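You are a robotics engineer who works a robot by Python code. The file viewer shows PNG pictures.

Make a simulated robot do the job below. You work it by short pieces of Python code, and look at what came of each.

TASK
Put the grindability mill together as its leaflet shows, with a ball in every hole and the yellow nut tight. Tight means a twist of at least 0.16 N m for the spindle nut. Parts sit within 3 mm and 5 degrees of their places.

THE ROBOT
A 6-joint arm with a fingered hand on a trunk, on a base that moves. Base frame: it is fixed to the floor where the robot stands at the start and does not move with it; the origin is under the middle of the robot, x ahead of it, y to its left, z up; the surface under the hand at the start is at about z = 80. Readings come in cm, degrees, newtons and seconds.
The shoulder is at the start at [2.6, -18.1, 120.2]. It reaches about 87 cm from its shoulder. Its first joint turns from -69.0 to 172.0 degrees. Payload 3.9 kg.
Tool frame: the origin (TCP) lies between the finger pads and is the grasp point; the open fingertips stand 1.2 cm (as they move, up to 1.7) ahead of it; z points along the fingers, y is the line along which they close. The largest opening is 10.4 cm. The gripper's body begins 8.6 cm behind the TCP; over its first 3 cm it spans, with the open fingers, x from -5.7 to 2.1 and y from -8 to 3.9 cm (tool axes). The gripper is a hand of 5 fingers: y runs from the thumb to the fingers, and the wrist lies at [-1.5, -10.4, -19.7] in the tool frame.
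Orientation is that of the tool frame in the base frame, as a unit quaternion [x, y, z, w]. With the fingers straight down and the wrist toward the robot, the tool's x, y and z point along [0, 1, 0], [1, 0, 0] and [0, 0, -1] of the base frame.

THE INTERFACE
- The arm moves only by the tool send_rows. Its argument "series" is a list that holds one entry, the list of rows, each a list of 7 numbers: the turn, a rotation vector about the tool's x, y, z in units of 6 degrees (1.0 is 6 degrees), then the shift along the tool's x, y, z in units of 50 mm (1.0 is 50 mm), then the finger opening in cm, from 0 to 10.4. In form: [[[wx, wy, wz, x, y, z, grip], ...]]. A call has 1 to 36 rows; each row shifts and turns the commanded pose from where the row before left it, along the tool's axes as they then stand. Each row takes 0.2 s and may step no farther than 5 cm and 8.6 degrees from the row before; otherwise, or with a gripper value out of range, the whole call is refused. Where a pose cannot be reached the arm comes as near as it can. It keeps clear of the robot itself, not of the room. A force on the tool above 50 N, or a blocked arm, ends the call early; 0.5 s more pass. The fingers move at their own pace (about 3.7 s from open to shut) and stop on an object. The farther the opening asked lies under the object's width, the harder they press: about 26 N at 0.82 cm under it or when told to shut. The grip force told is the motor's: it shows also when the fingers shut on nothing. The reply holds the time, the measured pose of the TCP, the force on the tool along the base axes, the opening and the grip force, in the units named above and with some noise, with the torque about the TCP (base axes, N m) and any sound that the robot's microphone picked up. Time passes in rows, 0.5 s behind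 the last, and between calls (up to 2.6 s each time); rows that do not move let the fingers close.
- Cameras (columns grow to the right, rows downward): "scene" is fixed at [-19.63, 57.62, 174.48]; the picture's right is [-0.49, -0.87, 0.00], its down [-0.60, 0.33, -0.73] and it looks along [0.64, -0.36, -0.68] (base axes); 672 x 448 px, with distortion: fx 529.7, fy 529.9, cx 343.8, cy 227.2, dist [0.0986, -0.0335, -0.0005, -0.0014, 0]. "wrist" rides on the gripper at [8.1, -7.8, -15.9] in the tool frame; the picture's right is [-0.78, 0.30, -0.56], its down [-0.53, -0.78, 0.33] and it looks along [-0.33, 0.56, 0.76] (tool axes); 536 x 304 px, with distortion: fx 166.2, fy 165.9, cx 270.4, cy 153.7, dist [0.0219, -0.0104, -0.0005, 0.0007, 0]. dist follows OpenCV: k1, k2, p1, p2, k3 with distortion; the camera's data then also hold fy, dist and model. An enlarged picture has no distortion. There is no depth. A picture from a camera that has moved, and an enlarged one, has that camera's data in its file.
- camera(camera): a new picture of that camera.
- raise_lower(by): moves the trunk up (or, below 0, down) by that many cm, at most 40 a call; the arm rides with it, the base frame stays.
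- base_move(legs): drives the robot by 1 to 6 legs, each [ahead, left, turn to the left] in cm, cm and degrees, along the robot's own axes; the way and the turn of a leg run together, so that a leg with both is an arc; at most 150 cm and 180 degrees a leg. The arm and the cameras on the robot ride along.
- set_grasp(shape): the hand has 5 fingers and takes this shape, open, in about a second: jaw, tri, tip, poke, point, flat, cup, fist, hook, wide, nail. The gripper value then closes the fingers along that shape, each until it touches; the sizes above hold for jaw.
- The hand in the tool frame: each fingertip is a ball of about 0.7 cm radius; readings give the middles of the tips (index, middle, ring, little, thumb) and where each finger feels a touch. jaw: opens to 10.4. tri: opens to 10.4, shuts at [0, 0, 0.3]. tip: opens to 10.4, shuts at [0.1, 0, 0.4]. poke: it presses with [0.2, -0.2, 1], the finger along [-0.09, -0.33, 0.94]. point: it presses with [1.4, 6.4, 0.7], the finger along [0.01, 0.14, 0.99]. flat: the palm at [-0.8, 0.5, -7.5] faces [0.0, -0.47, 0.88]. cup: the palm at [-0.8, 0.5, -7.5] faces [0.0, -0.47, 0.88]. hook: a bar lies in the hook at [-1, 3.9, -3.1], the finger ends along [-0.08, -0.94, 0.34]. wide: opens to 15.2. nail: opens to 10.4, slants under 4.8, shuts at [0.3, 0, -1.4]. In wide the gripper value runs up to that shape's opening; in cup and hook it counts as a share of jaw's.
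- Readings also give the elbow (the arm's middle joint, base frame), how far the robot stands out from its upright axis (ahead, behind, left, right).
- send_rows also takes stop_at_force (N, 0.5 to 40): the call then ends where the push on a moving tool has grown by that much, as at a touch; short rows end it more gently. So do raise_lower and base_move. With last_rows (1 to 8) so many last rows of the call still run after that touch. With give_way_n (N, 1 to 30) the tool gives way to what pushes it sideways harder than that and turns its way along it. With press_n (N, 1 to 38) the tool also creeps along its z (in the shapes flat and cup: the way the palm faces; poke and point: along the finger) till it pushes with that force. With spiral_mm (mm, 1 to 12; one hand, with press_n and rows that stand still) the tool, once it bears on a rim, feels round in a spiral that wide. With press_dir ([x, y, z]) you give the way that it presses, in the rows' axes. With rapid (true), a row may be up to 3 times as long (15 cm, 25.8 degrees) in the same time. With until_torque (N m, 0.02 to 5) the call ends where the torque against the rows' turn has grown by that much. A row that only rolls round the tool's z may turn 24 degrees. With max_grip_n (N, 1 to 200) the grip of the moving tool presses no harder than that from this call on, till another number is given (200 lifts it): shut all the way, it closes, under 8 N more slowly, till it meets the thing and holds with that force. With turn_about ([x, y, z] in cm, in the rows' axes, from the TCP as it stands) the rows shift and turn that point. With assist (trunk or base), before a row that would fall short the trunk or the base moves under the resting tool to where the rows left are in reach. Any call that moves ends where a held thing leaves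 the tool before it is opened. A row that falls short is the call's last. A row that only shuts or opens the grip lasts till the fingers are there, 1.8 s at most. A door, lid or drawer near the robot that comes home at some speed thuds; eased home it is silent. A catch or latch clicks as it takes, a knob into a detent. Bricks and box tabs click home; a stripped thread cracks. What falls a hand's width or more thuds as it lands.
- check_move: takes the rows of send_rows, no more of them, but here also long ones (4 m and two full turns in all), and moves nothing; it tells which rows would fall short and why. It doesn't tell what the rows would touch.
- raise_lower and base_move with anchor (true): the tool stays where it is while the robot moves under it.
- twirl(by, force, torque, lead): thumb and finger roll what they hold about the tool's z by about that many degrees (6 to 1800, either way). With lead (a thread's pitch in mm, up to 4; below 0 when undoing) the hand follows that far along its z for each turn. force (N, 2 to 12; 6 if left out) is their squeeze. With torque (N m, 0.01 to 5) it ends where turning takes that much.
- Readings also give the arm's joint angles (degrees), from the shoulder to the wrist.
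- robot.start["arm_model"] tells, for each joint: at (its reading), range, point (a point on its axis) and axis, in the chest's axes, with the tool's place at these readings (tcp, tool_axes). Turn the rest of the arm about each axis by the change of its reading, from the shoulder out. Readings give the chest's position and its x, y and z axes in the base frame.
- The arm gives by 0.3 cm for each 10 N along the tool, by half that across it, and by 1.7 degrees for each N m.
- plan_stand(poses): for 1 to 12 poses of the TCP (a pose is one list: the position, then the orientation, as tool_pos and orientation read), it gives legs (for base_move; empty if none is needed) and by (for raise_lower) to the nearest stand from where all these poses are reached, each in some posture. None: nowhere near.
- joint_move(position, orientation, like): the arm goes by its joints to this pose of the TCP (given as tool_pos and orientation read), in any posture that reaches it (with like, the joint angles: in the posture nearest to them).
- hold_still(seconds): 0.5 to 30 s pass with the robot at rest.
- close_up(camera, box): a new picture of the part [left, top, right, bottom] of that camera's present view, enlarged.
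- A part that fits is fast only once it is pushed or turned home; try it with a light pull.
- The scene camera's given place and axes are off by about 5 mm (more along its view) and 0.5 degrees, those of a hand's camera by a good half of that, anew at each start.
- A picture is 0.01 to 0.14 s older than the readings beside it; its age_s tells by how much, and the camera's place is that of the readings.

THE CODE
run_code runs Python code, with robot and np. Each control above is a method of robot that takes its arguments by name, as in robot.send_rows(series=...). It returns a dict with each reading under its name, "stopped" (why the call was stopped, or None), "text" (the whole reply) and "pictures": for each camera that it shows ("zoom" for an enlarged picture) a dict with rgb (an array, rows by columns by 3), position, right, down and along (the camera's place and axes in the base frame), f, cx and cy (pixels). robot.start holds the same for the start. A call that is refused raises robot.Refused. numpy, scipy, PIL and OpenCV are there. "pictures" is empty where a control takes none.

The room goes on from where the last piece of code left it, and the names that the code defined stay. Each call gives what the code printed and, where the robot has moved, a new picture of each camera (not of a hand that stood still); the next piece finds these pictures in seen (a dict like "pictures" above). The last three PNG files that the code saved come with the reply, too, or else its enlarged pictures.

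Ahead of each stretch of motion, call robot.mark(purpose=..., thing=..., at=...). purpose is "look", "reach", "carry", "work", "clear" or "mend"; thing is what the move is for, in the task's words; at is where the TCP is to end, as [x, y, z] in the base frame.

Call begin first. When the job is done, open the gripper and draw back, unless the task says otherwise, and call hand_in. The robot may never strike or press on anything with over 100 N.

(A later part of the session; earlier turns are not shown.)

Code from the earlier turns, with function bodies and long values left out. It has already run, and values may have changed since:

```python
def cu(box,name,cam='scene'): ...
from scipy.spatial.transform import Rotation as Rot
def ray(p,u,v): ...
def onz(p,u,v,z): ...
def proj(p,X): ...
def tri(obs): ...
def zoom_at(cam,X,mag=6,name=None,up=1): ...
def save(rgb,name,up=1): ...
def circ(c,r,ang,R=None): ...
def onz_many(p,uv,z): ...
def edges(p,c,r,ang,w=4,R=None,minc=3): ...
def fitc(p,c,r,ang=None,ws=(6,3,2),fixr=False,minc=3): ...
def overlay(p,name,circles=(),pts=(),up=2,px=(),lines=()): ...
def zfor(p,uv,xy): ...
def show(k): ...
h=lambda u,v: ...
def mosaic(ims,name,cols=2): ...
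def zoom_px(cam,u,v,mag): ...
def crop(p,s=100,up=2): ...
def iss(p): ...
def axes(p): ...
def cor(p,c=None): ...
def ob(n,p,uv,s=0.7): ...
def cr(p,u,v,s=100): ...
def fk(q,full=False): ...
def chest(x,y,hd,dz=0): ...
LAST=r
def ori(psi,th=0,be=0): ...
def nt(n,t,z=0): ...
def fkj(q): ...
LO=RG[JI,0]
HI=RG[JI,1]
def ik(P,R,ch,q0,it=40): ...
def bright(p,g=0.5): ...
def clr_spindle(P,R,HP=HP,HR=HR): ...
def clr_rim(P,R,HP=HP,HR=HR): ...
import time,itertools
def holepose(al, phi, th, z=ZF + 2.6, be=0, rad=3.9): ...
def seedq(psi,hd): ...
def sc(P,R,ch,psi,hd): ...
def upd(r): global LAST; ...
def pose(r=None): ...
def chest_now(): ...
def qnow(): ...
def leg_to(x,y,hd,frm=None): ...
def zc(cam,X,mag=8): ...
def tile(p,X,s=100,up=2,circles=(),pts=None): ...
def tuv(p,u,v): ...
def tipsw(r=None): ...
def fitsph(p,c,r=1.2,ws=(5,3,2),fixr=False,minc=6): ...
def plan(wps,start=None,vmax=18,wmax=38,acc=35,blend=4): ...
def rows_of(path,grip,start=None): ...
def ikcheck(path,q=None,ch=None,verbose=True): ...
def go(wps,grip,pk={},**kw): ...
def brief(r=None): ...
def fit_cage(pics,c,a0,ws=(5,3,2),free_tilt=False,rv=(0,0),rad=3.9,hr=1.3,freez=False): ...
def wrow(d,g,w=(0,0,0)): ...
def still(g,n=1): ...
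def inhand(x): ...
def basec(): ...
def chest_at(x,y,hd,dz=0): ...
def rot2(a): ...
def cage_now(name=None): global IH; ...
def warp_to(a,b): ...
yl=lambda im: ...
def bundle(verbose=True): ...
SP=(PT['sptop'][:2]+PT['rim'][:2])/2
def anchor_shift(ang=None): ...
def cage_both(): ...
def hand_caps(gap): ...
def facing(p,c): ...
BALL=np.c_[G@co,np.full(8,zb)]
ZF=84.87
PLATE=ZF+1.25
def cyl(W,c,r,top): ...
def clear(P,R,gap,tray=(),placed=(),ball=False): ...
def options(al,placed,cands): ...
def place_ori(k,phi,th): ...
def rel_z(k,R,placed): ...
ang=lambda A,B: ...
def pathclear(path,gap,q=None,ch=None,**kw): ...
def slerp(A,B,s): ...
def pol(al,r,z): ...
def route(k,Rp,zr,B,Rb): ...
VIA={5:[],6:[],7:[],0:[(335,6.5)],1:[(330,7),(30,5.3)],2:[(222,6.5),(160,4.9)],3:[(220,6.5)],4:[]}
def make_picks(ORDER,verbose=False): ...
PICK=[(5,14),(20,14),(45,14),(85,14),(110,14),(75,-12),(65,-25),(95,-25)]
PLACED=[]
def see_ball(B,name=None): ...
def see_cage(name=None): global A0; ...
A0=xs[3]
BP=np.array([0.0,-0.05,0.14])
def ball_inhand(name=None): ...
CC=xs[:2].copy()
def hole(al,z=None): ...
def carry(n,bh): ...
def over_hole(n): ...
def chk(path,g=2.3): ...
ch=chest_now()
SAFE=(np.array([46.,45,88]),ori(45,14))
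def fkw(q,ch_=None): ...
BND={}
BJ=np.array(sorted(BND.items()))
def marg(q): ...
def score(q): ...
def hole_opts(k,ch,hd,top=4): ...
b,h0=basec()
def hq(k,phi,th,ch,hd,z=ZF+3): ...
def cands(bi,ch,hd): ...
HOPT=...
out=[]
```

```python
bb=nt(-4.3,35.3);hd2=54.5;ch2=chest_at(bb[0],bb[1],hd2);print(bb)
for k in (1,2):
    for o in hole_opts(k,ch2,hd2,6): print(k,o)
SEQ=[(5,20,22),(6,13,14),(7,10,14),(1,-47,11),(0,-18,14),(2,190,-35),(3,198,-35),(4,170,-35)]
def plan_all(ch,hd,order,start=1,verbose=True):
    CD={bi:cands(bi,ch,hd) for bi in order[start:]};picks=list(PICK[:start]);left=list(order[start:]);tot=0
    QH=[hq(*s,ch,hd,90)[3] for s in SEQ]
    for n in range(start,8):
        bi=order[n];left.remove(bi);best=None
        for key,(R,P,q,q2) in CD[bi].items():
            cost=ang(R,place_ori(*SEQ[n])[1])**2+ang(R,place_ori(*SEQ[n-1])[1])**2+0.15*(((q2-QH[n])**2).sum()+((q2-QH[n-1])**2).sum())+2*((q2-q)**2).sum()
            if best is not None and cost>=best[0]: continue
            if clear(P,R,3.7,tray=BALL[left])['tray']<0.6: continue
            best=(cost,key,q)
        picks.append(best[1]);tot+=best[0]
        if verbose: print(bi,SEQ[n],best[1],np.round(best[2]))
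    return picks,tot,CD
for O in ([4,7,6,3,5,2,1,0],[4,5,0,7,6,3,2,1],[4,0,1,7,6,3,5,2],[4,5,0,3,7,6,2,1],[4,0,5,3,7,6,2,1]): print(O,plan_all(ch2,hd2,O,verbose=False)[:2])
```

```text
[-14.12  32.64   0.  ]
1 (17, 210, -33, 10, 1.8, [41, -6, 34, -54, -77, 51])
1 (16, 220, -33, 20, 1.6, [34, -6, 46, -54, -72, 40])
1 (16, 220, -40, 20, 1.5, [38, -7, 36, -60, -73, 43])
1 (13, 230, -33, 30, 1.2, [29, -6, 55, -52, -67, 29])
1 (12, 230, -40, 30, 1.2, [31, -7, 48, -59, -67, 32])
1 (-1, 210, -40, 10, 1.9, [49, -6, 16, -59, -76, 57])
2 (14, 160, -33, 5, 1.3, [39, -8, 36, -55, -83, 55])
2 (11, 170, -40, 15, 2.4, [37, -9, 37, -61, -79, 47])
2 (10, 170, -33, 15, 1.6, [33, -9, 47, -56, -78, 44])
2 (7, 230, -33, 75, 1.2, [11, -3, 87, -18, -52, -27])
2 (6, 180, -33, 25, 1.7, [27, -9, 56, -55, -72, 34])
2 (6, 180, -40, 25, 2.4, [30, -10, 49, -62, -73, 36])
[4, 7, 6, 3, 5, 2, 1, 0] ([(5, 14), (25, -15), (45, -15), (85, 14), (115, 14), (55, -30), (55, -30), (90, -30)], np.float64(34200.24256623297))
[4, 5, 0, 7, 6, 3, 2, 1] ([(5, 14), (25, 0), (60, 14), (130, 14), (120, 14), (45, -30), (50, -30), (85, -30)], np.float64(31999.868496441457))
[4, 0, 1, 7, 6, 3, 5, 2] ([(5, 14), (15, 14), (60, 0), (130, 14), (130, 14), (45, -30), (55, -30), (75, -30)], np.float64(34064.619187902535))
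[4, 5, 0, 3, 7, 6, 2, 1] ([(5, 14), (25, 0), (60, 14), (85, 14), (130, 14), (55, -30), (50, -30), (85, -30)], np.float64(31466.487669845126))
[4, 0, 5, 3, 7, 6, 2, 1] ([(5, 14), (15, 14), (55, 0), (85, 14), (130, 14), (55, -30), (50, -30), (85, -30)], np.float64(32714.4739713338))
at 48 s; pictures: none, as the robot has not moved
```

```python
SEQ=[(5,32,28),(6,13,14),(7,13,14),(1,-38,14),(0,-15,14),(2,185,-35),(3,197,-35),(4,165,-35)]
bb=nt(-8,31);hd2=59;ch2=chest_at(bb[0],bb[1],hd2);CHS=[ch]*5+[ch2]*3
CDC={}
def plan_all(order,verbose=True):
    picks=[PICK[0]];left=list(order[1:]);tot=0
    QH=[hq(*s,c,59,90)[3] for s,c in zip(SEQ,CHS)]
    for n in range(1,8):
        bi=order[n];left.remove(bi);best=None
        if (bi,n>4) not in CDC: CDC[(bi,n>4)]=cands(bi,CHS[n],59)
        for key,(R,P,q,q2) in CDC[(bi,n>4)].items():
            cost=ang(R,place_ori(*SEQ[n])[1])**2+ang(R,place_ori(*SEQ[n-1])[1])**2+0.15*(((q2-QH[n])**2).sum()+((q2-QH[n-1])**2).sum())+2*((q2-q)**2).sum()
            if best is not None and cost>=best[0]: continue
            if clear(P,R,3.7,tray=BALL[left])['tray']<0.6: continue
            best=(cost,key,q)
        picks.append(best[1]);tot+=best[0]
    return picks,tot
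best=min((plan_all([4,*a,*c])[1],[4,*a,*c]) for a in itertools.permutations([0,1,2,3]) for c in ([5,6,7],[7,6,5],[7,5,6]))
ORDER=best[1];PICK=plan_all(ORDER)[0];LEFT=list(ORDER);print(ORDER,PICK)
VIA[2]=[(222,6.5),(160,5.2)]
placed=[hole(A0+45*5)];left=ORDER[1:];qprev=hq(*SEQ[0],ch,59)[3]
for n in range(1,8):
    k=SEQ[n][0];bi=ORDER[n];psi,Rp=place_ori(*SEQ[n]);zr=rel_z(k,Rp,placed)
    if n!=5:
        W=route(SEQ[n-1][0],place_ori(*SEQ[n-1])[1],ZF+3.2,BALL[bi],ori(*PICK[n]))[::-1];path=plan(W[1:],start=W[0],vmax=16,acc=25)
        print('  back',pathclear(path,3.6,qprev,CHS[n],tray=BALL[left],placed=placed)[0]);ikcheck(path,qprev,CHS[n])
        if n<5: print(chk([SAFE,W[0]]+path)[:120])
    left=[i for i in left if i!=bi]
    W=route(k,Rp,zr,BALL[bi],ori(*PICK[n]));path=plan(W[1:],start=W[0],vmax=16,acc=25);q0=CDC[(bi,n>4)][PICK[n]][2]
    print('to',k,'rel %.2f'%(zr-ZF),pathclear(path,2.3,q0,CHS[n],tray=BALL[left],placed=placed,ball=True)[0]);qprev=ikcheck(path,q0,CHS[n])[2][-1]
    if n<5: print(chk([SAFE,W[0]]+path)[:120])
    placed.append(hole(A0+45*k))
psi,Rp=place_ori(*SEQ[0]);zr=rel_z(5,Rp,[]);P,R=pose();bh=ball_inhand()[0]
W0_=[(np.array([37.6,43.5,89.6]),slerp(R,Rp,0.65)),(hole(A0+225,90.2)-Rp@bh,Rp),(hole(A0+225,zr)-Rp@bh,Rp,6)]
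path=plan(W0_,vmax=16,acc=25);print(zr-ZF,pathclear(path,2.3,tray=BALL[ORDER[1:]],ball=True)[0]);ikcheck(path);print(chk(path))
```

```text
[4, 2, 0, 1, 3, 7, 6, 5] [(5, 14), (25, 0), (60, 14), (110, 14), (125, 14), (45, -30), (50, -30), (85, -30)]
  back {'spindle': 1.93, 'rim': 0.57, 'plate': 1.34, 'placed': 1.39, 'tray': 0.47, 'other': 3.16, 'arm': 8.38}
12 rows; ik err 0.01 margins [ 34.   3.  24. 154.  50. 110.] max step [5. 6. 4. 2. 3. 3.] end [-30.  29. 110.  -6. -54.  56.] low link 98
every row is in reach
to 6 rel 2.95 {'spindle': 2.09, 'rim': 0.67, 'plate': 0.63, 'placed': 0.25, 'tray': 1.3, 'other': 2.27, 'arm': 8.85}
12 rows; ik err 0.00 margins [ 35.  13.  24. 155.  46. 113.] max step [6. 4. 4. 3. 3. 5.] end [  2.  13. 101.   9. -64.  29.] low link 98
every row is in reach
  back {'spindle': 2.81, 'rim': 0.82, 'plate': 1.38, 'placed': 0.69, 'tray': 0.47, 'other': 3.2, 'arm': 10.53}
9 rows; ik err 0.01 margins [ 46.  13.  29. 124.  47. 143.] max step [6. 7. 4. 7. 7. 6.] end [-19.  33. 106.  40. -47.   8.] low link 97
every row is in reach
to 7 rel 2.95 {'spindle': 2.04, 'rim': 0.67, 'plate': 0.63, 'placed': 0.25, 'tray': 1.7, 'other': 2.27, 'arm': 9.53}
10 rows; ik err 0.01 margins [ 46.  31.  31. 113.  40. 149.] max step [8. 4. 8. 3. 7. 8.] end [ 18.  23.  83.  50. -73. -23.] low link 97
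every row is in reach
  back {'spindle': 2.05, 'rim': 0.77, 'plate': 1.31, 'placed': 0.64, 'tray': 0.47, 'other': 3.13, 'arm': 10.05}
12 rows; ik err 0.01 margins [ 57.  33.  43.  78.  39. 116.] max step [5. 5. 4. 6. 2. 7.] end [ -6.  44.  89.  83. -72. -56.] low link 97
every row is in reach
to 1 rel 3.05 {'spindle': 1.82, 'rim': 0.27, 'plate': 0.73, 'placed': 1.88, 'tray': 2.79, 'other': 2.37, 'arm': 8.64}
14 rows; ik err 0.01 margins [ 59.  32.  43.  79.  20. 104.] max step [ 8.  5. 10.  5.  6.  5.] end [ 44.  14.  45.  49. -91. -68.] low link 97
every row is in reach
  back {'spindle': 1.75, 'rim': 0.74, 'plate': 1.16, 'placed': 1.37, 'tray': 0.47, 'other': 3.16, 'arm': 9.08}
17 rows; ik err 0.01 margins [53. 32. 42. 63. 16. 93.] max step [7. 6. 8. 6. 5. 5.] end [ -9.  53.  80.  95. -80. -79.] low link 97
every row is in reach
to 0 rel 3.40 {'spindle': 2.15, 'rim': 0.89, 'plate': 1.08, 'placed': 0.36, 'tray': 2.8, 'other': 2.72, 'arm': 9.49}
15 rows; ik err 0.01 margins [53. 33. 51. 62. 27. 94.] max step [6. 6. 5. 6. 3. 7.] end [ 30.  20.  67.  53. -82. -44.] low link 97
every row is in reach
to 2 rel 3.00 {'spindle': 1.13, 'rim': 0.77, 'plate': 0.68, 'placed': 0.26, 'tray': 1.64, 'other': 2.32, 'arm': 5.63}
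17 rows; ik err 0.01 margins [ 34.   5.  34. 110.  39. 134.] max step [7. 6. 9. 5. 6. 6.] end [ 35.  -5.  43. -54. -68.  37.] low link 97
  back {'spindle': 1.08, 'rim': 1.04, 'plate': 1.38, 'placed': 0.69, 'tray': 0.47, 'other': 3.2, 'arm': 5.41}
15 rows; ik err 0.01 margins [ 40.   5.  35. 110.  40. 137.] max step [7. 6. 9. 6. 6. 5.] end [-25.  25. 102. -21. -50.  25.] low link 96
to 3 rel 2.70 {'spindle': 1.91, 'rim': 0.32, 'plate': 0.38, 'placed': 0.36, 'tray': 1.45, 'other': 2.02, 'arm': 5.9}
14 rows; ik err 0.01 margins [ 40.   8.  32. 144.  58. 135.] max step [5. 4. 6. 3. 3. 9.] end [ 10.   3.  88.  -6. -50. -37.] low link 97
  back {'spindle': 1.9, 'rim': 0.81, 'plate': 1.33, 'placed': 0.98, 'tray': 0.47, 'other': 3.15, 'arm': 7.37}
13 rows; ik err 0.01 margins [ 37.   8.  30. 155.  59. 135.] max step [6. 6. 5. 3. 5. 6.] end [-28.  32. 105.   7. -32. -14.] low link 96
to 4 rel 3.40 {'spindle': 1.68, 'rim': 0.93, 'plate': 1.08, 'placed': 0.32, 'tray': 9.0, 'other': 2.72, 'arm': 7.76}
12 rows; ik err 0.01 margins [ 36.  13.  30. 148.  60. 121.] max step [6. 5. 3. 3. 4. 8.] end [  4.  13.  98.  14. -52. -51.] low link 97
ball in hand [-0.03  0.06  0.08] 63
2.950000000000003 {'spindle': 1.85, 'rim': 0.25, 'plate': 0.57, 'placed': 9.0, 'tray': 2.84, 'other': 2.23, 'arm': 10.73}
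10 rows; ik err 0.01 margins [ 44.   1.  24. 141.  51. 107.] max step [4. 3. 3. 5. 2. 2.] end [ -6.   3. 105. -10. -56.  61.] low link 100
every row is in reach
at 48 s; pictures: scene, wrist, 276_zoom.png
```

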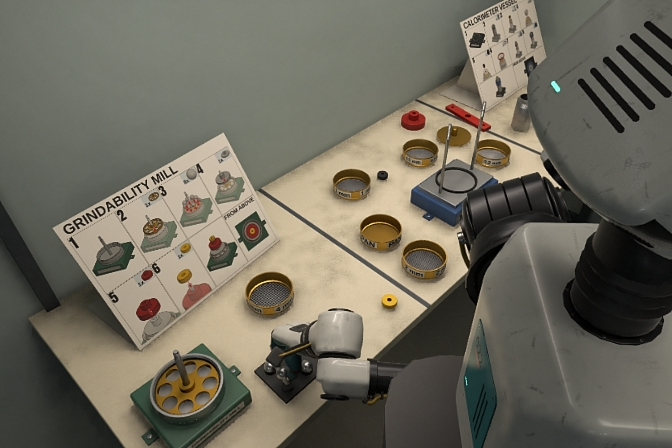

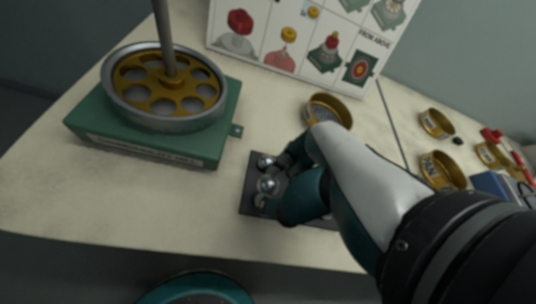

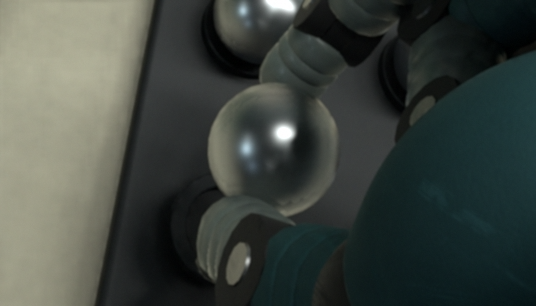

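```python
import json
def cmd_off():
    t=robot.check_move(series=[still(2.3)])['text'];l=[x for x in t.split('\n') if x.startswith('fingertips')][0]
    return (np.array(json.loads(l[l.index('[['):]))-tipsw()).mean(0)
def go(wps,grip,pk={},**kw):
    path=plan(wps,**pk);e,m,_=ikcheck(path,verbose=False);t=chk(path[:36]);assert e<0.3 and t.startswith('every'),(e,t)
    rows=rows_of(path,grip)
    for i in range(0,len(rows),36):
        r=upd(robot.send_rows(series=[rows[i:i+36]],**kw))
        if r['stopped'] or 'out of reach' in r['text']: break
    P,R=pose();print(len(rows),'rows; off',P-path[-1][0],np.degrees(Rot.from_matrix(R@path[-1][1].T).as_rotvec()));brief();return r
d=cmd_off();print(d)
if np.linalg.norm(d)<0.25:
    robot.mark(purpose='carry',thing='ball',at=W0_[-1][0].tolist())
    r=go(W0_,0,pk=dict(vmax=16,acc=25));e=over_hole(0);print(cmd_off())
```

```text
[ 0.1  -0.04  0.09]
10 rows; off [ 0.11 -0.05  0.13] [-0.46 -0.02 -0.01]
clock: 51.6; tool_pos: [39.88, 52.9, 88.03]; orientation: [0.614, 0.753, 0.15, -0.185]; wrist_force: [0.4, -0.9, -0.1]; ft_torque: [0.0, 0.01, 0.02]; finger_gap: 2.28; grasp_force: 5.6; shape: tip; fingertips: [[-0.04, 1.79, 0.38], [-0.77, -0.17, -5.9], [-2.6, -0.5, -6.51], [-3.68, -0.67, -6.97], [-0.02, -1.9, 0.34]]; touch: [[0.03, 1.28, 0.28], -, -, -, [-0.04, -1.28, 0.2]]; joint angles: [-6.1, 3.2, 0.0, 106.1, -10.7, -57.1, 60.4]; robot x, y, heading: [-6.47, 27.58, 58.7]
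ball in hand [-0.01  0.    0.11] 63
cage by hand camera [41.4  56.91 86.12 24.68] 203 ball [39.87 52.94 87.93] hole-ball [0.13 0.21] by world [-0.05  0.03]
[-0.02  0.   -0.14]
at 52 s; pictures: scene, wrist, a.png, b.png
```

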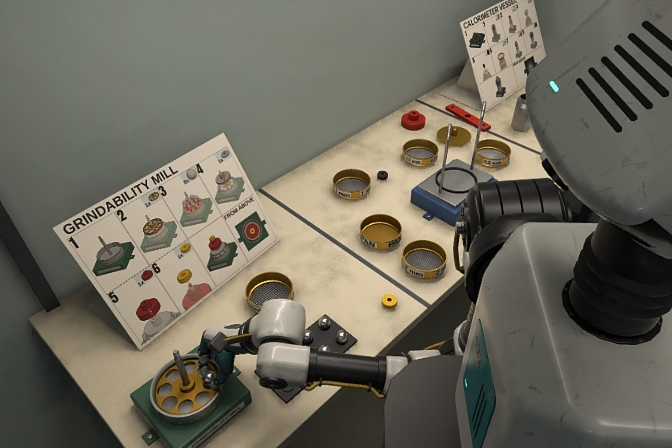

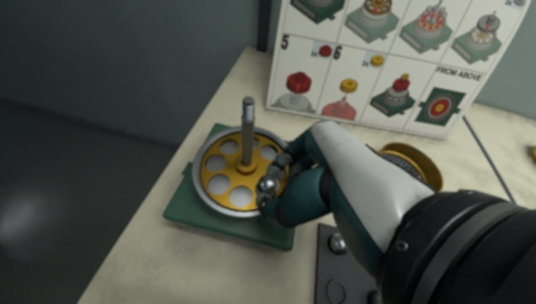

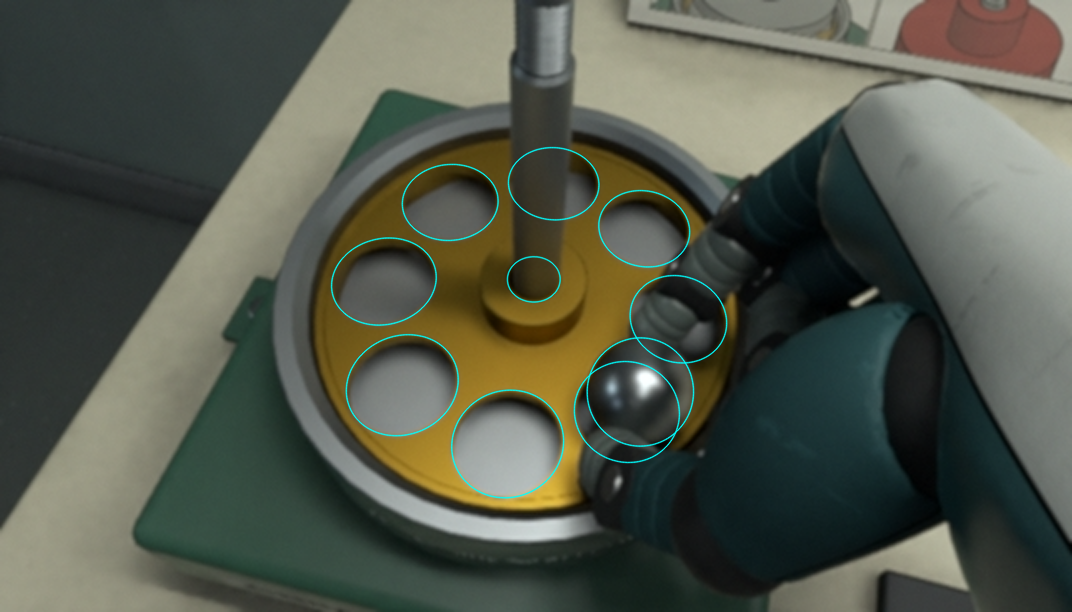

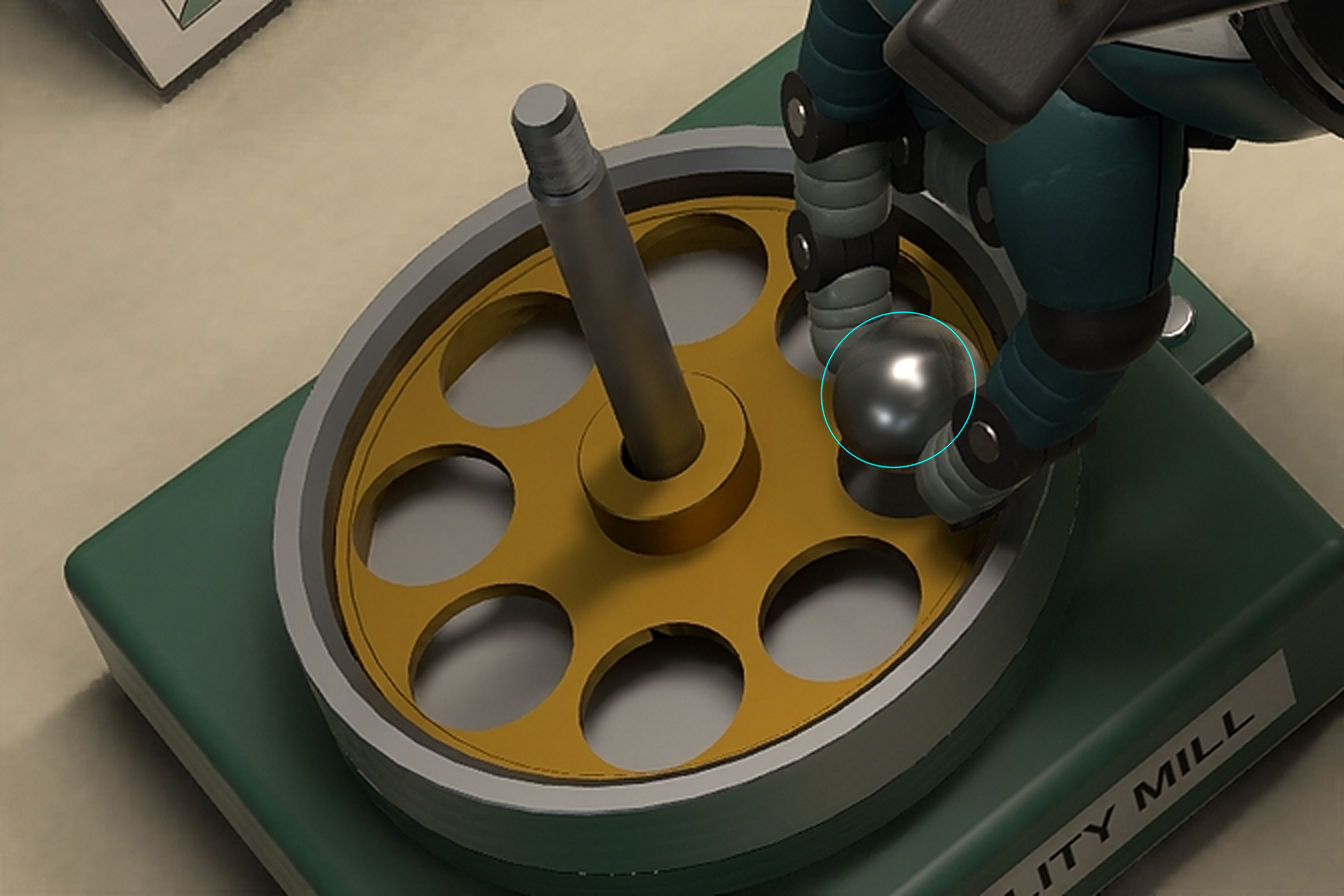

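```python
BIAS=np.array([0.08,0.1,0])
def release(n,e,dz=0.2):
    k=SEQ[n][0];d=np.r_[0.85*e[0],-dz];assert np.linalg.norm(d[:2])<0.6
    r=upd(robot.send_rows(series=[[wrow(d/2,0)]*2+still(0,1)+still(3.2,1)]));brief()
    PLACED.append(hole(A0+45*k));LEFT.remove(ORDER[n]);return r
def look_mill():
    ps=zc('scene',np.r_[SP,87],5.5);a=overlay(ps,'b.png',[(b_,1.25,facing(ps,b_)) for b_ in PLACED],up=1)
    pw=zc('wrist',np.r_[CC,PLATE],2.4);overlay(pw,'a.png',[(b_+BIAS,1.25,facing(pw,b_)) for b_ in PLACED],up=1)
release(0,e,0.25);look_mill()
```

```text
clock: 53.4; tool_pos: [40.04, 53.22, 87.62]; orientation: [0.614, 0.753, 0.15, -0.185]; wrist_force: [-0.1, 0.3, -0.1]; mean force: [0.24, -0.14, -0.17]; ft_torque: [0.0, 0.05, 0.0]; finger_gap: 3.09; grasp_force: 0.1; shape: tip; fingertips: [[-0.01, 2.21, 0.38], [-0.74, -0.31, -5.6], [-2.54, -0.58, -6.24], [-3.56, -0.69, -6.72], [-0.02, -2.32, 0.3]]; touch: [-, -, -, -, [-0.53, -2.91, 0.57]]; joint angles: [-5.7, 3.2, 0.0, 105.1, -10.8, -56.6, 60.5]; robot x, y, heading: [-6.47, 27.58, 58.7]
at 53 s; pictures: scene, wrist, b.png, a.png
```

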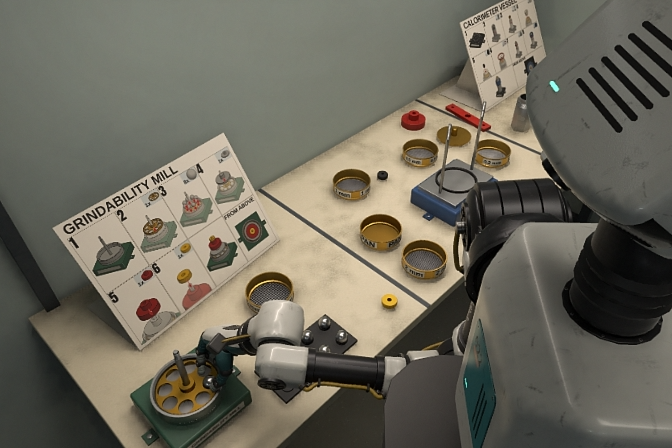

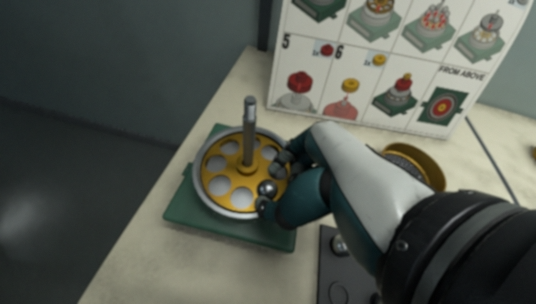

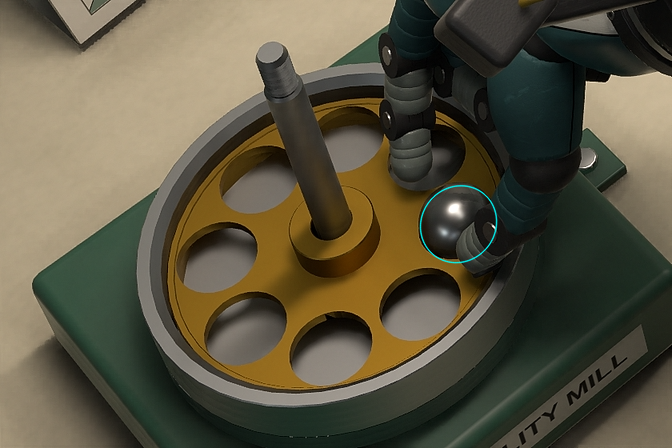

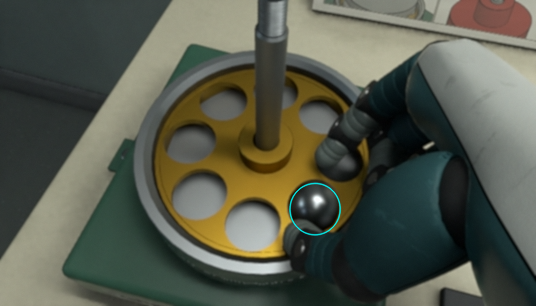

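```python
def to_ball(n):
    bi=ORDER[n];P,R=pose();Rb=ori(*PICK[n])
    W=route(SEQ[n-1][0],place_ori(*SEQ[n-1])[1],P[2],BALL[bi],Rb)[::-1][1:]
    W[0]=(np.r_[P[:2],W[0][0][2]],R);W[-2]=(W[-2][0]+BIAS,W[-2][1]);W[-1]=(W[-1][0]+BIAS-[0,0,0.03],Rb,6)
    path=plan(W,vmax=16,acc=25,blend=3);g=np.array([3.2 if i<2 else 3.6 for i in range(len(path))])
    c=pathclear(path,g,tray=BALL[LEFT],placed=PLACED)[0];print(c);assert c['spindle']>0.8 and c['tray']>0.25
    robot.mark(purpose='reach',thing='ball',at=W[-1][0].tolist())
    return go(W,g,pk=dict(vmax=16,acc=25,blend=3))
def pinch(n):
    B=BALL[ORDER[n]];X,f=see_ball(B+BIAS);P,R=pose();d=X-(P+R@BP);dt=R.T@d;print('ball off pinch (tool)',dt)
    assert np.linalg.norm(d)<0.7
    rows=[wrow(d*(1-0.1/np.linalg.norm(d)),3.2)] if np.hypot(dt[0],max(dt[2],0))>0.22 else []
    r=upd(robot.send_rows(series=[rows+still(0,2)],max_grip_n=6));print(r['finger_gap'],r['grasp_force'],r.get('touch'))
    assert 2.1<r['finger_gap']<2.6 and r['grasp_force']>4
    return ball_inhand('c.png')[0]
def carry(n,bh):
    k,phi,th=SEQ[n];psi,Rp=place_ori(k,phi,th);zr=rel_z(k,Rp,PLACED)+0.05;bi=ORDER[n];P,R=pose()
    bh=(bh+BP)/2
    W=route(k,Rp,zr,P+R@BP,R)[1:];o=Rp@(BP-bh)+BIAS
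    W=W[:-2]+[(W[-2][0]+o,Rp),(W[-1][0]+o,Rp,6)]
    c=pathclear(plan(W,vmax=16,acc=25,blend=3),2.3,tray=BALL[[i for i in LEFT if i!=bi]],placed=PLACED,ball=True)[0];print(c);assert c['spindle']>0.8 and min(c.values())>0.1
    robot.mark(purpose='carry',thing='ball',at=W[-1][0].tolist())
    return go(W,0,pk=dict(vmax=16,acc=25,blend=3))
to_ball(1);bh=pinch(1);carry(1,bh);e=over_hole(1)
```

```text
{'spindle': 1.67, 'rim': 0.4, 'plate': 0.75, 'placed': 0.71, 'tray': 0.36, 'other': 2.57, 'arm': 8.35}
14 rows; off [ 0.01 -0.09  0.14] [ 0.25 -0.03 -0.25]
clock: 56.9; tool_pos: [43.1, 31.69, 82.37]; orientation: [0.539, 0.842, 0.002, -0.001]; wrist_force: [0.5, 0.1, -0.2]; ft_torque: [0.0, 0.01, 0.0]; finger_gap: 3.53; grasp_force: 0.1; shape: tip; fingertips: [[0.01, 2.5, 0.46], [-0.9, -0.34, -4.78], [-2.43, -0.74, -5.53], [-3.77, -0.78, -6.17], [-0.01, -2.58, 0.32]]; joint angles: [-30.5, 29.1, 0.0, 110.9, -5.9, -53.8, 57.4]; robot x, y, heading: [-6.47, 27.58, 58.7]
ball seen [42.91 31.8  82.12] [-0.14  0.04  0.  ] 69
ball off pinch (tool) [ 0.18 -0.08  0.11]
1.78 5.5 [[0.12, 1.13, 0.37], None, None, None, [0.12, -1.46, 0.23]]
Traceback (most recent call last):
  File "code57", line 25, in <module>
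    to_ball(1);bh=pinch(1);carry(1,bh);e=over_hole(1)
                  ~~~~~^^^
  File "code57", line 15, in pinch
    assert 2.1<r['finger_gap']<2.6 and r['grasp_force']>4
           ^^^^^^^^^^^^^^^^^^^^^^^^^^^^^^^^^^^^^^^^^^^^^^
AssertionError
at 59 s; pictures: scene, wrist, 297_zoom.png
```

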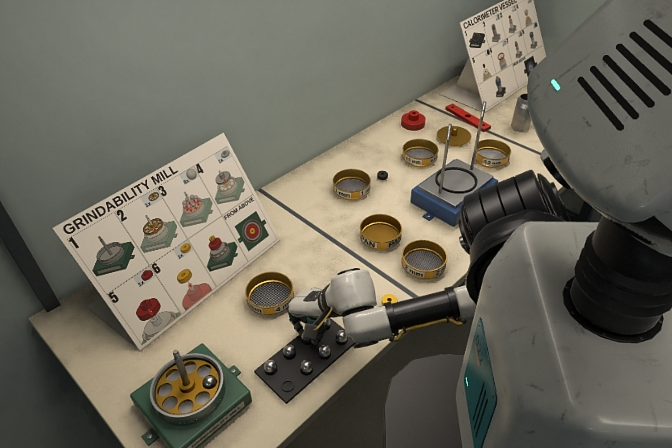

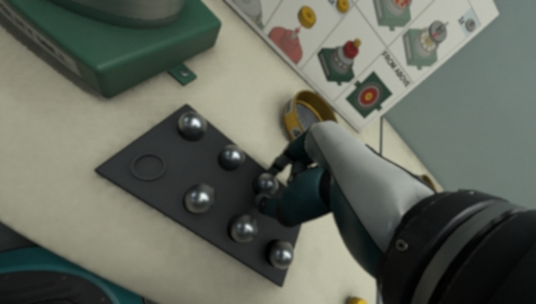

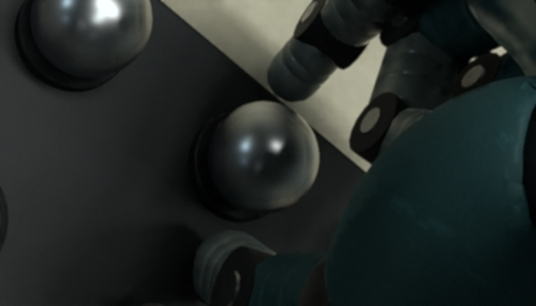

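```python
brief();bh=ball_inhand('a.png')[0];ps=zc('scene',BALL[2],12);overlay(ps,'b.png',[(BALL[2],1.25,facing(ps,BALL[2]))],pts=tipsw()[[0,4]])
```

```text
clock: 58.7; tool_pos: [43.13, 31.71, 82.37]; orientation: [0.539, 0.842, 0.002, -0.001]; wrist_force: [2.1, 0.5, 0.0]; mean force: [0.83, 0.02, 0.14]; ft_torque: [0.03, -0.03, 0.0]; finger_gap: 1.78; grasp_force: 5.5; shape: tip; fingertips: [[-0.06, 1.64, 0.51], [-0.79, -0.38, -5.38], [-2.5, -0.68, -6.19], [-3.59, -0.75, -6.82], [0.01, -2.09, 0.26]]; touch: [[0.12, 1.13, 0.37], -, -, -, [0.12, -1.46, 0.23]]; joint angles: [-30.5, 29.1, 0.0, 110.9, -5.9, -53.9, 57.5]; robot x, y, heading: [-6.47, 27.58, 58.7]
ball in hand [ 0.12 -0.23  0.29] 61
at 59 s; pictures: a.png, b.png
```

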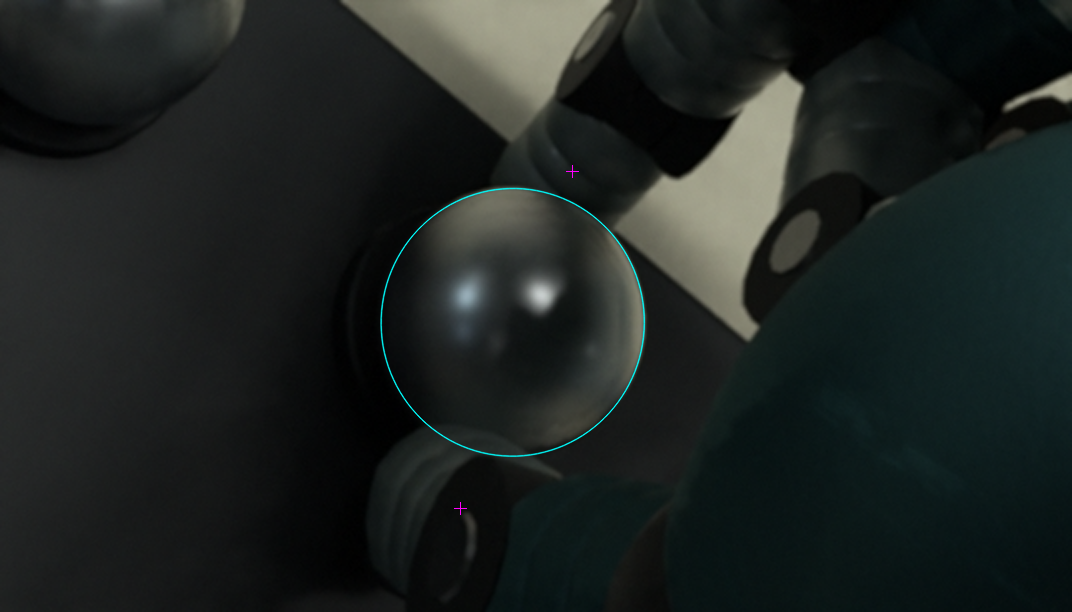

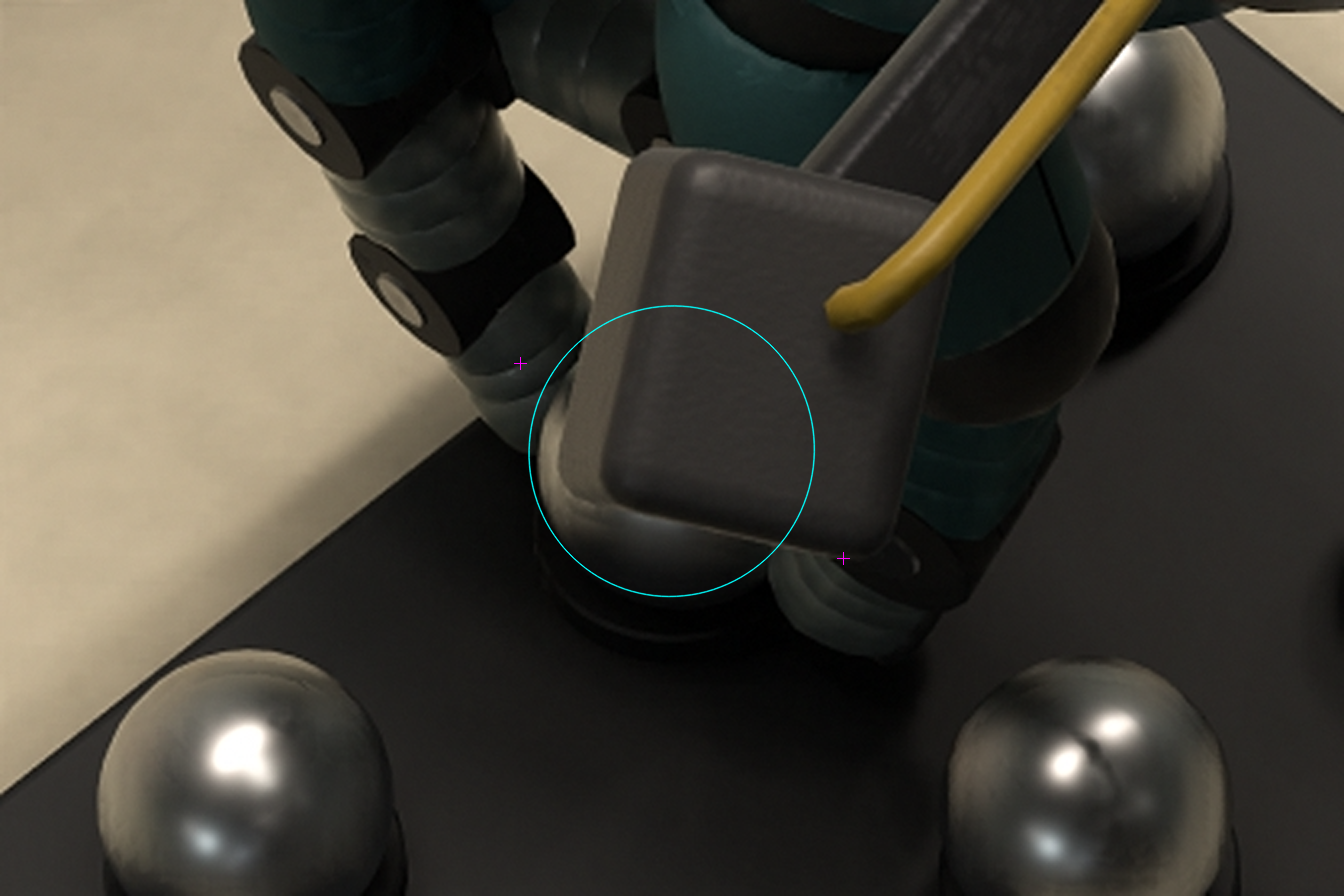

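```python
def tipdist(): t=np.array(LAST['fingertips']);return np.linalg.norm(t[0]-t[4])
def pinch(n):
    B=BALL[ORDER[n]];X,f=see_ball(B+BIAS);P,R=pose();d=X-(P+R@BP);dt=R.T@d;print('ball off pinch (tool)',dt)
    assert np.linalg.norm(d)<0.7
    rows=[wrow(d*(1-0.1/np.linalg.norm(d)),3.2)] if np.hypot(dt[0],max(dt[2],0))>0.23 else []
    r=upd(robot.send_rows(series=[rows+still(0,2)],max_grip_n=6));print(tipdist(),r['grasp_force'],r.get('touch'))
    assert 3.45<tipdist()<4.05 and r['grasp_force']>4
    return ball_inhand('c.png')[0]
carry(1,bh);e=over_hole(1)
```

```text
{'spindle': 2.1, 'rim': 0.8, 'plate': 0.74, 'placed': 0.44, 'tray': 1.44, 'other': 2.38, 'arm': 8.88}
13 rows; off [-0.25  0.02 -0.23] [-0.29  0.33  0.32]
clock: 61.8; tool_pos: [42.89, 53.2, 87.83]; orientation: [0.436, 0.892, 0.05, -0.111]; wrist_force: [0.1, 0.4, -0.6]; ft_torque: [-0.02, 0.03, 0.03]; finger_gap: 1.75; grasp_force: 6.2; shape: tip; fingertips: [[0.06, 1.47, 0.48], [-0.86, -0.27, -5.86], [-2.53, -0.51, -6.57], [-3.68, -0.61, -7.11], [0.01, -2.09, 0.26]]; touch: [[0.07, 1.13, 0.4], -, -, -, [0.09, -1.36, 0.29]]; joint angles: [1.8, 12.9, 0.0, 102.0, 9.3, -64.8, 28.5]; robot x, y, heading: [-6.47, 27.58, 58.7]
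ball in hand [-0.02 -0.11  0.16] 60
cage by hand camera [41.3  56.86 86.12 24.87] 221 ball [42.79 53.15 87.67] hole-ball [0.19 0.07] by world [ 0.09 -0.06]
at 62 s; pictures: scene, wrist, a.png, b.png
```

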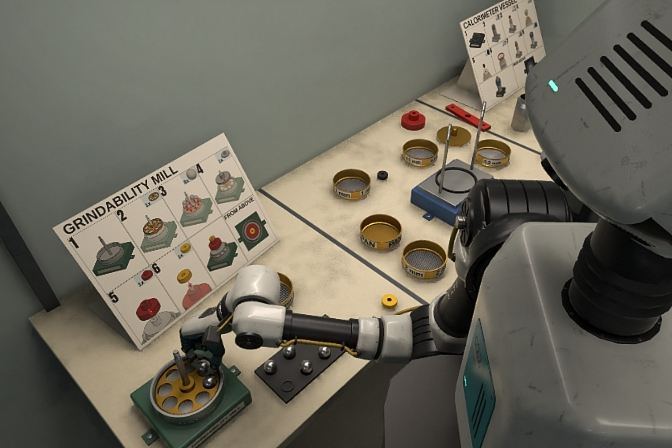

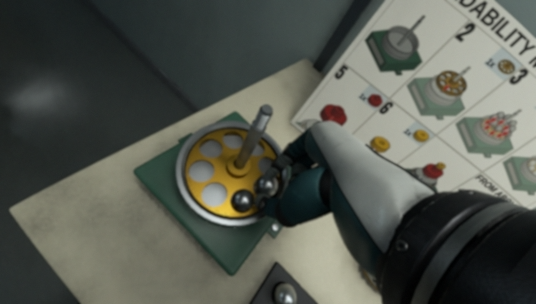

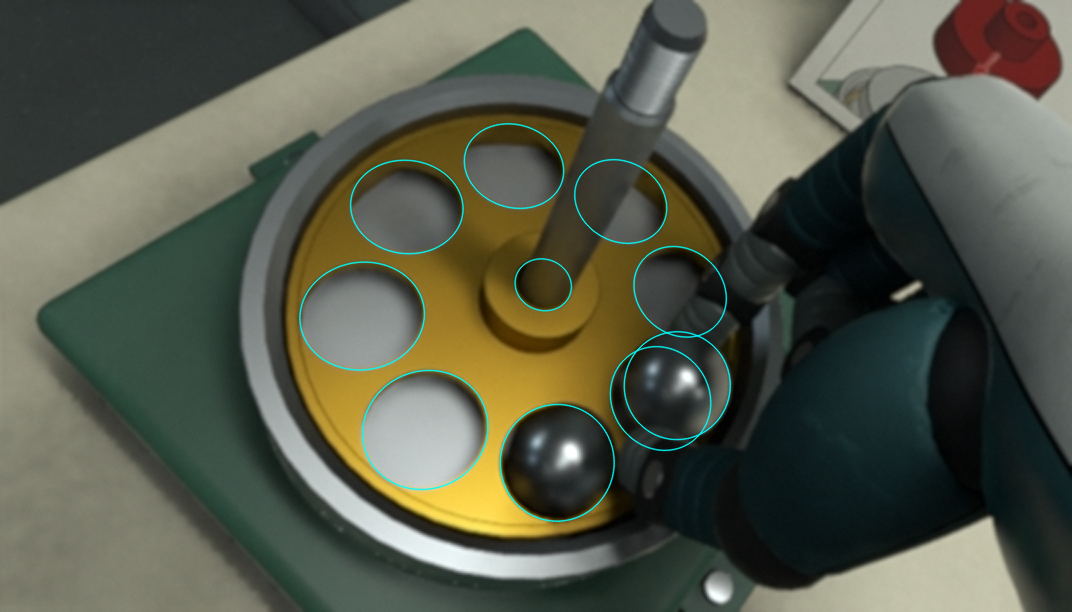

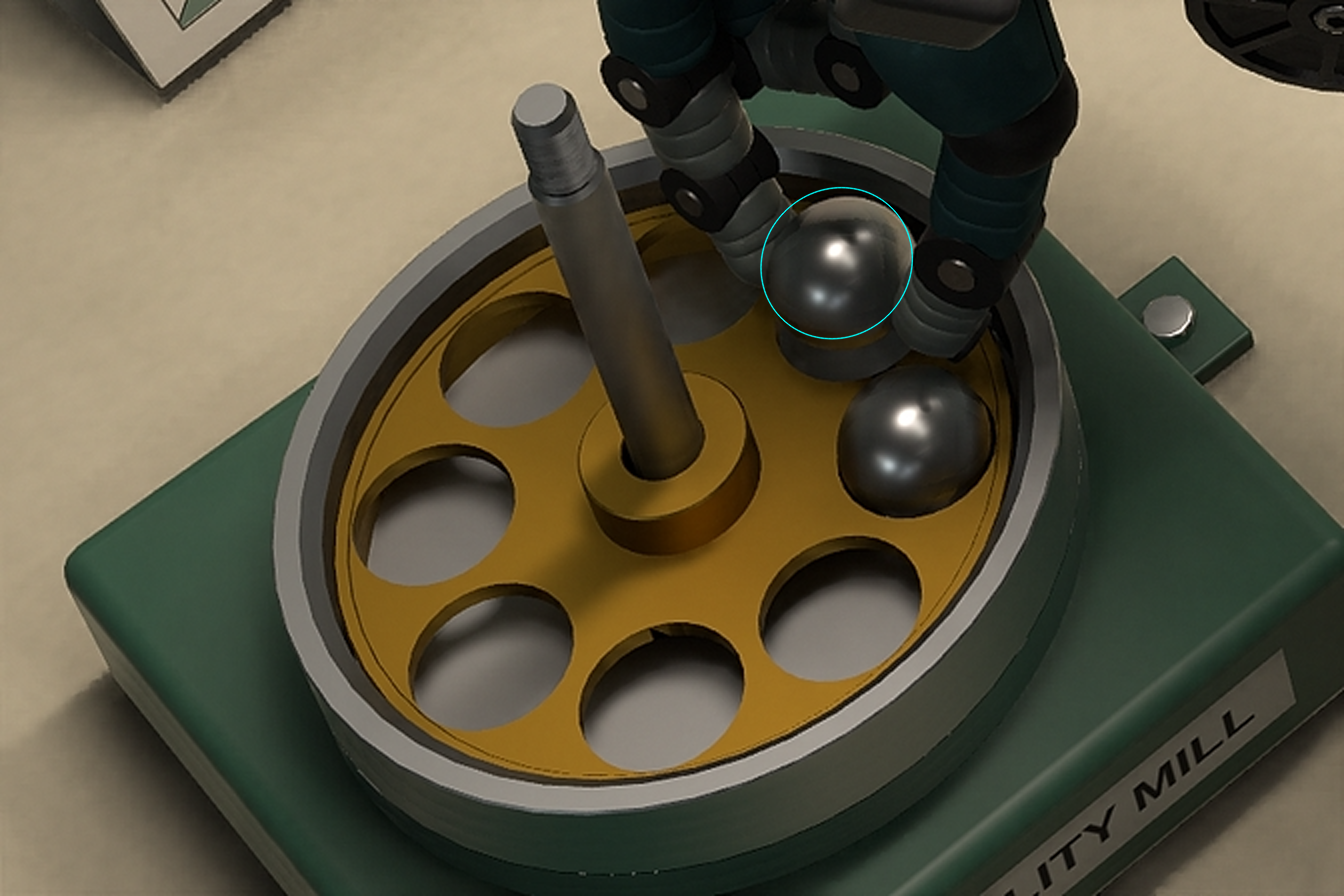

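```python
def release(n,e):
    k=SEQ[n][0];m=np.linalg.norm(e[0]);assert m<0.7
    d=np.r_[e[0]*(1-0.08/m),-0.05]
    rows=[wrow(d/2,0)]*2 if m>0.24 else []
    r=upd(robot.send_rows(series=[rows+still(3.2,1)]));print('released',r['finger_gap'],r.get('touch'),r.get('sound'),r['wrist_force'])
    PLACED.append(hole(A0+45*k));LEFT.remove(ORDER[n]);return r
def go(wps,grip,pk={},usecmd=True,**kw):
    P,R=pose();st=(P+cmd_off(),R) if usecmd else (P,R)
    path=plan(wps,start=st,**pk);e,m,_=ikcheck(path,verbose=False);rows=rows_of(path,grip,st)
    t=robot.check_move(series=[rows[:36]])['text'];assert e<0.3 and t.startswith('every'),(e,t)
    for i in range(0,len(rows),36):
        r=upd(robot.send_rows(series=[rows[i:i+36]],**kw))
        if r['stopped'] or 'out of reach' in r['text']: break
    P,R=pose();print(len(rows),'rows; off',P-path[-1][0],np.degrees(Rot.from_matrix(R@path[-1][1].T).as_rotvec()));brief();return r
def seated(n):
    Hk=hole(A0+45*SEQ[n][0]);p=zc('wrist',Hk+BIAS,5);f=fitsph(p,Hk+BIAS,1.25,ws=(8,4,2),fixr=True);d=np.linalg.norm(f['c']-Hk-BIAS);print('seat off %.2f'%d,f['n']);return d<0.4
release(1,e);assert seated(1)
to_ball(2);bh=pinch(2);carry(2,bh);e=over_hole(2)
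```

```text
released 3.4 None None [0.8, -0.5, -0.2]
seat off 0.25 69
{'spindle': 2.74, 'rim': 0.65, 'plate': 0.95, 'placed': 0.39, 'tray': 0.35, 'other': 2.77, 'arm': 10.26}
11 rows; off [ 0.07 -0.01  0.03] [ 0.41 -0.43 -0.07]
clock: 65.9; tool_pos: [40.35, 41.37, 82.26]; orientation: [0.257, 0.959, 0.036, -0.115]; wrist_force: [0.3, -0.1, -0.1]; ft_torque: [0.01, 0.02, 0.0]; finger_gap: 3.68; grasp_force: 0.0; shape: tip; fingertips: [[-0.02, 2.53, 0.33], [-0.86, -0.4, -4.75], [-2.51, -0.73, -5.5], [-3.6, -0.83, -6.2], [-0.02, -2.6, 0.33]]; joint angles: [-19.4, 33.1, 0.0, 106.9, 39.4, -46.1, 8.9]; robot x, y, heading: [-6.47, 27.58, 58.7]
ball seen [40.18 41.5  82.12] [-0.04  0.15  0.  ] 61
ball off pinch (tool) [0.17 0.08 0.04]
3.5567681959891617 5.9 [[0.07, 1.17, 0.26], None, None, None, [0.05, -1.27, 0.24]]
ball in hand [0.15 0.08 0.15] 65
{'spindle': 2.12, 'rim': 0.62, 'plate': 0.67, 'placed': 0.39, 'tray': 1.66, 'other': 2.31, 'arm': 9.57}
11 rows; off [-0.15 -0.05 -0.03] [-0.21  0.18 -0.12]
clock: 71.0; tool_pos: [45.0, 55.35, 87.96]; orientation: [0.065, 0.99, 0.006, -0.123]; wrist_force: [0.6, 0.2, -1.7]; ft_torque: [-0.01, 0.0, -0.02]; finger_gap: 2.06; grasp_force: 6.1; shape: tip; fingertips: [[-0.02, 1.72, 0.45], [-0.93, -0.3, -5.81], [-2.5, -0.54, -6.43], [-3.69, -0.6, -7.01], [0.07, -1.83, 0.25]]; touch: [[0.08, 1.26, 0.34], -, -, -, [0.06, -1.24, 0.19]]; joint angles: [17.1, 23.7, 0.0, 84.5, 50.1, -73.6, -22.4]; robot x, y, heading: [-6.47, 27.58, 58.7]
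ball in hand [-0.07 -0.04  0.1 ] 29
cage by hand camera [41.1  56.99 86.12 24.66] 221 ball [45.04 55.3  87.85] hole-ball [-0.19  0.3 ] by world [-0.07  0.03]
at 71 s; pictures: scene, wrist, c.png, a.png, b.png
```

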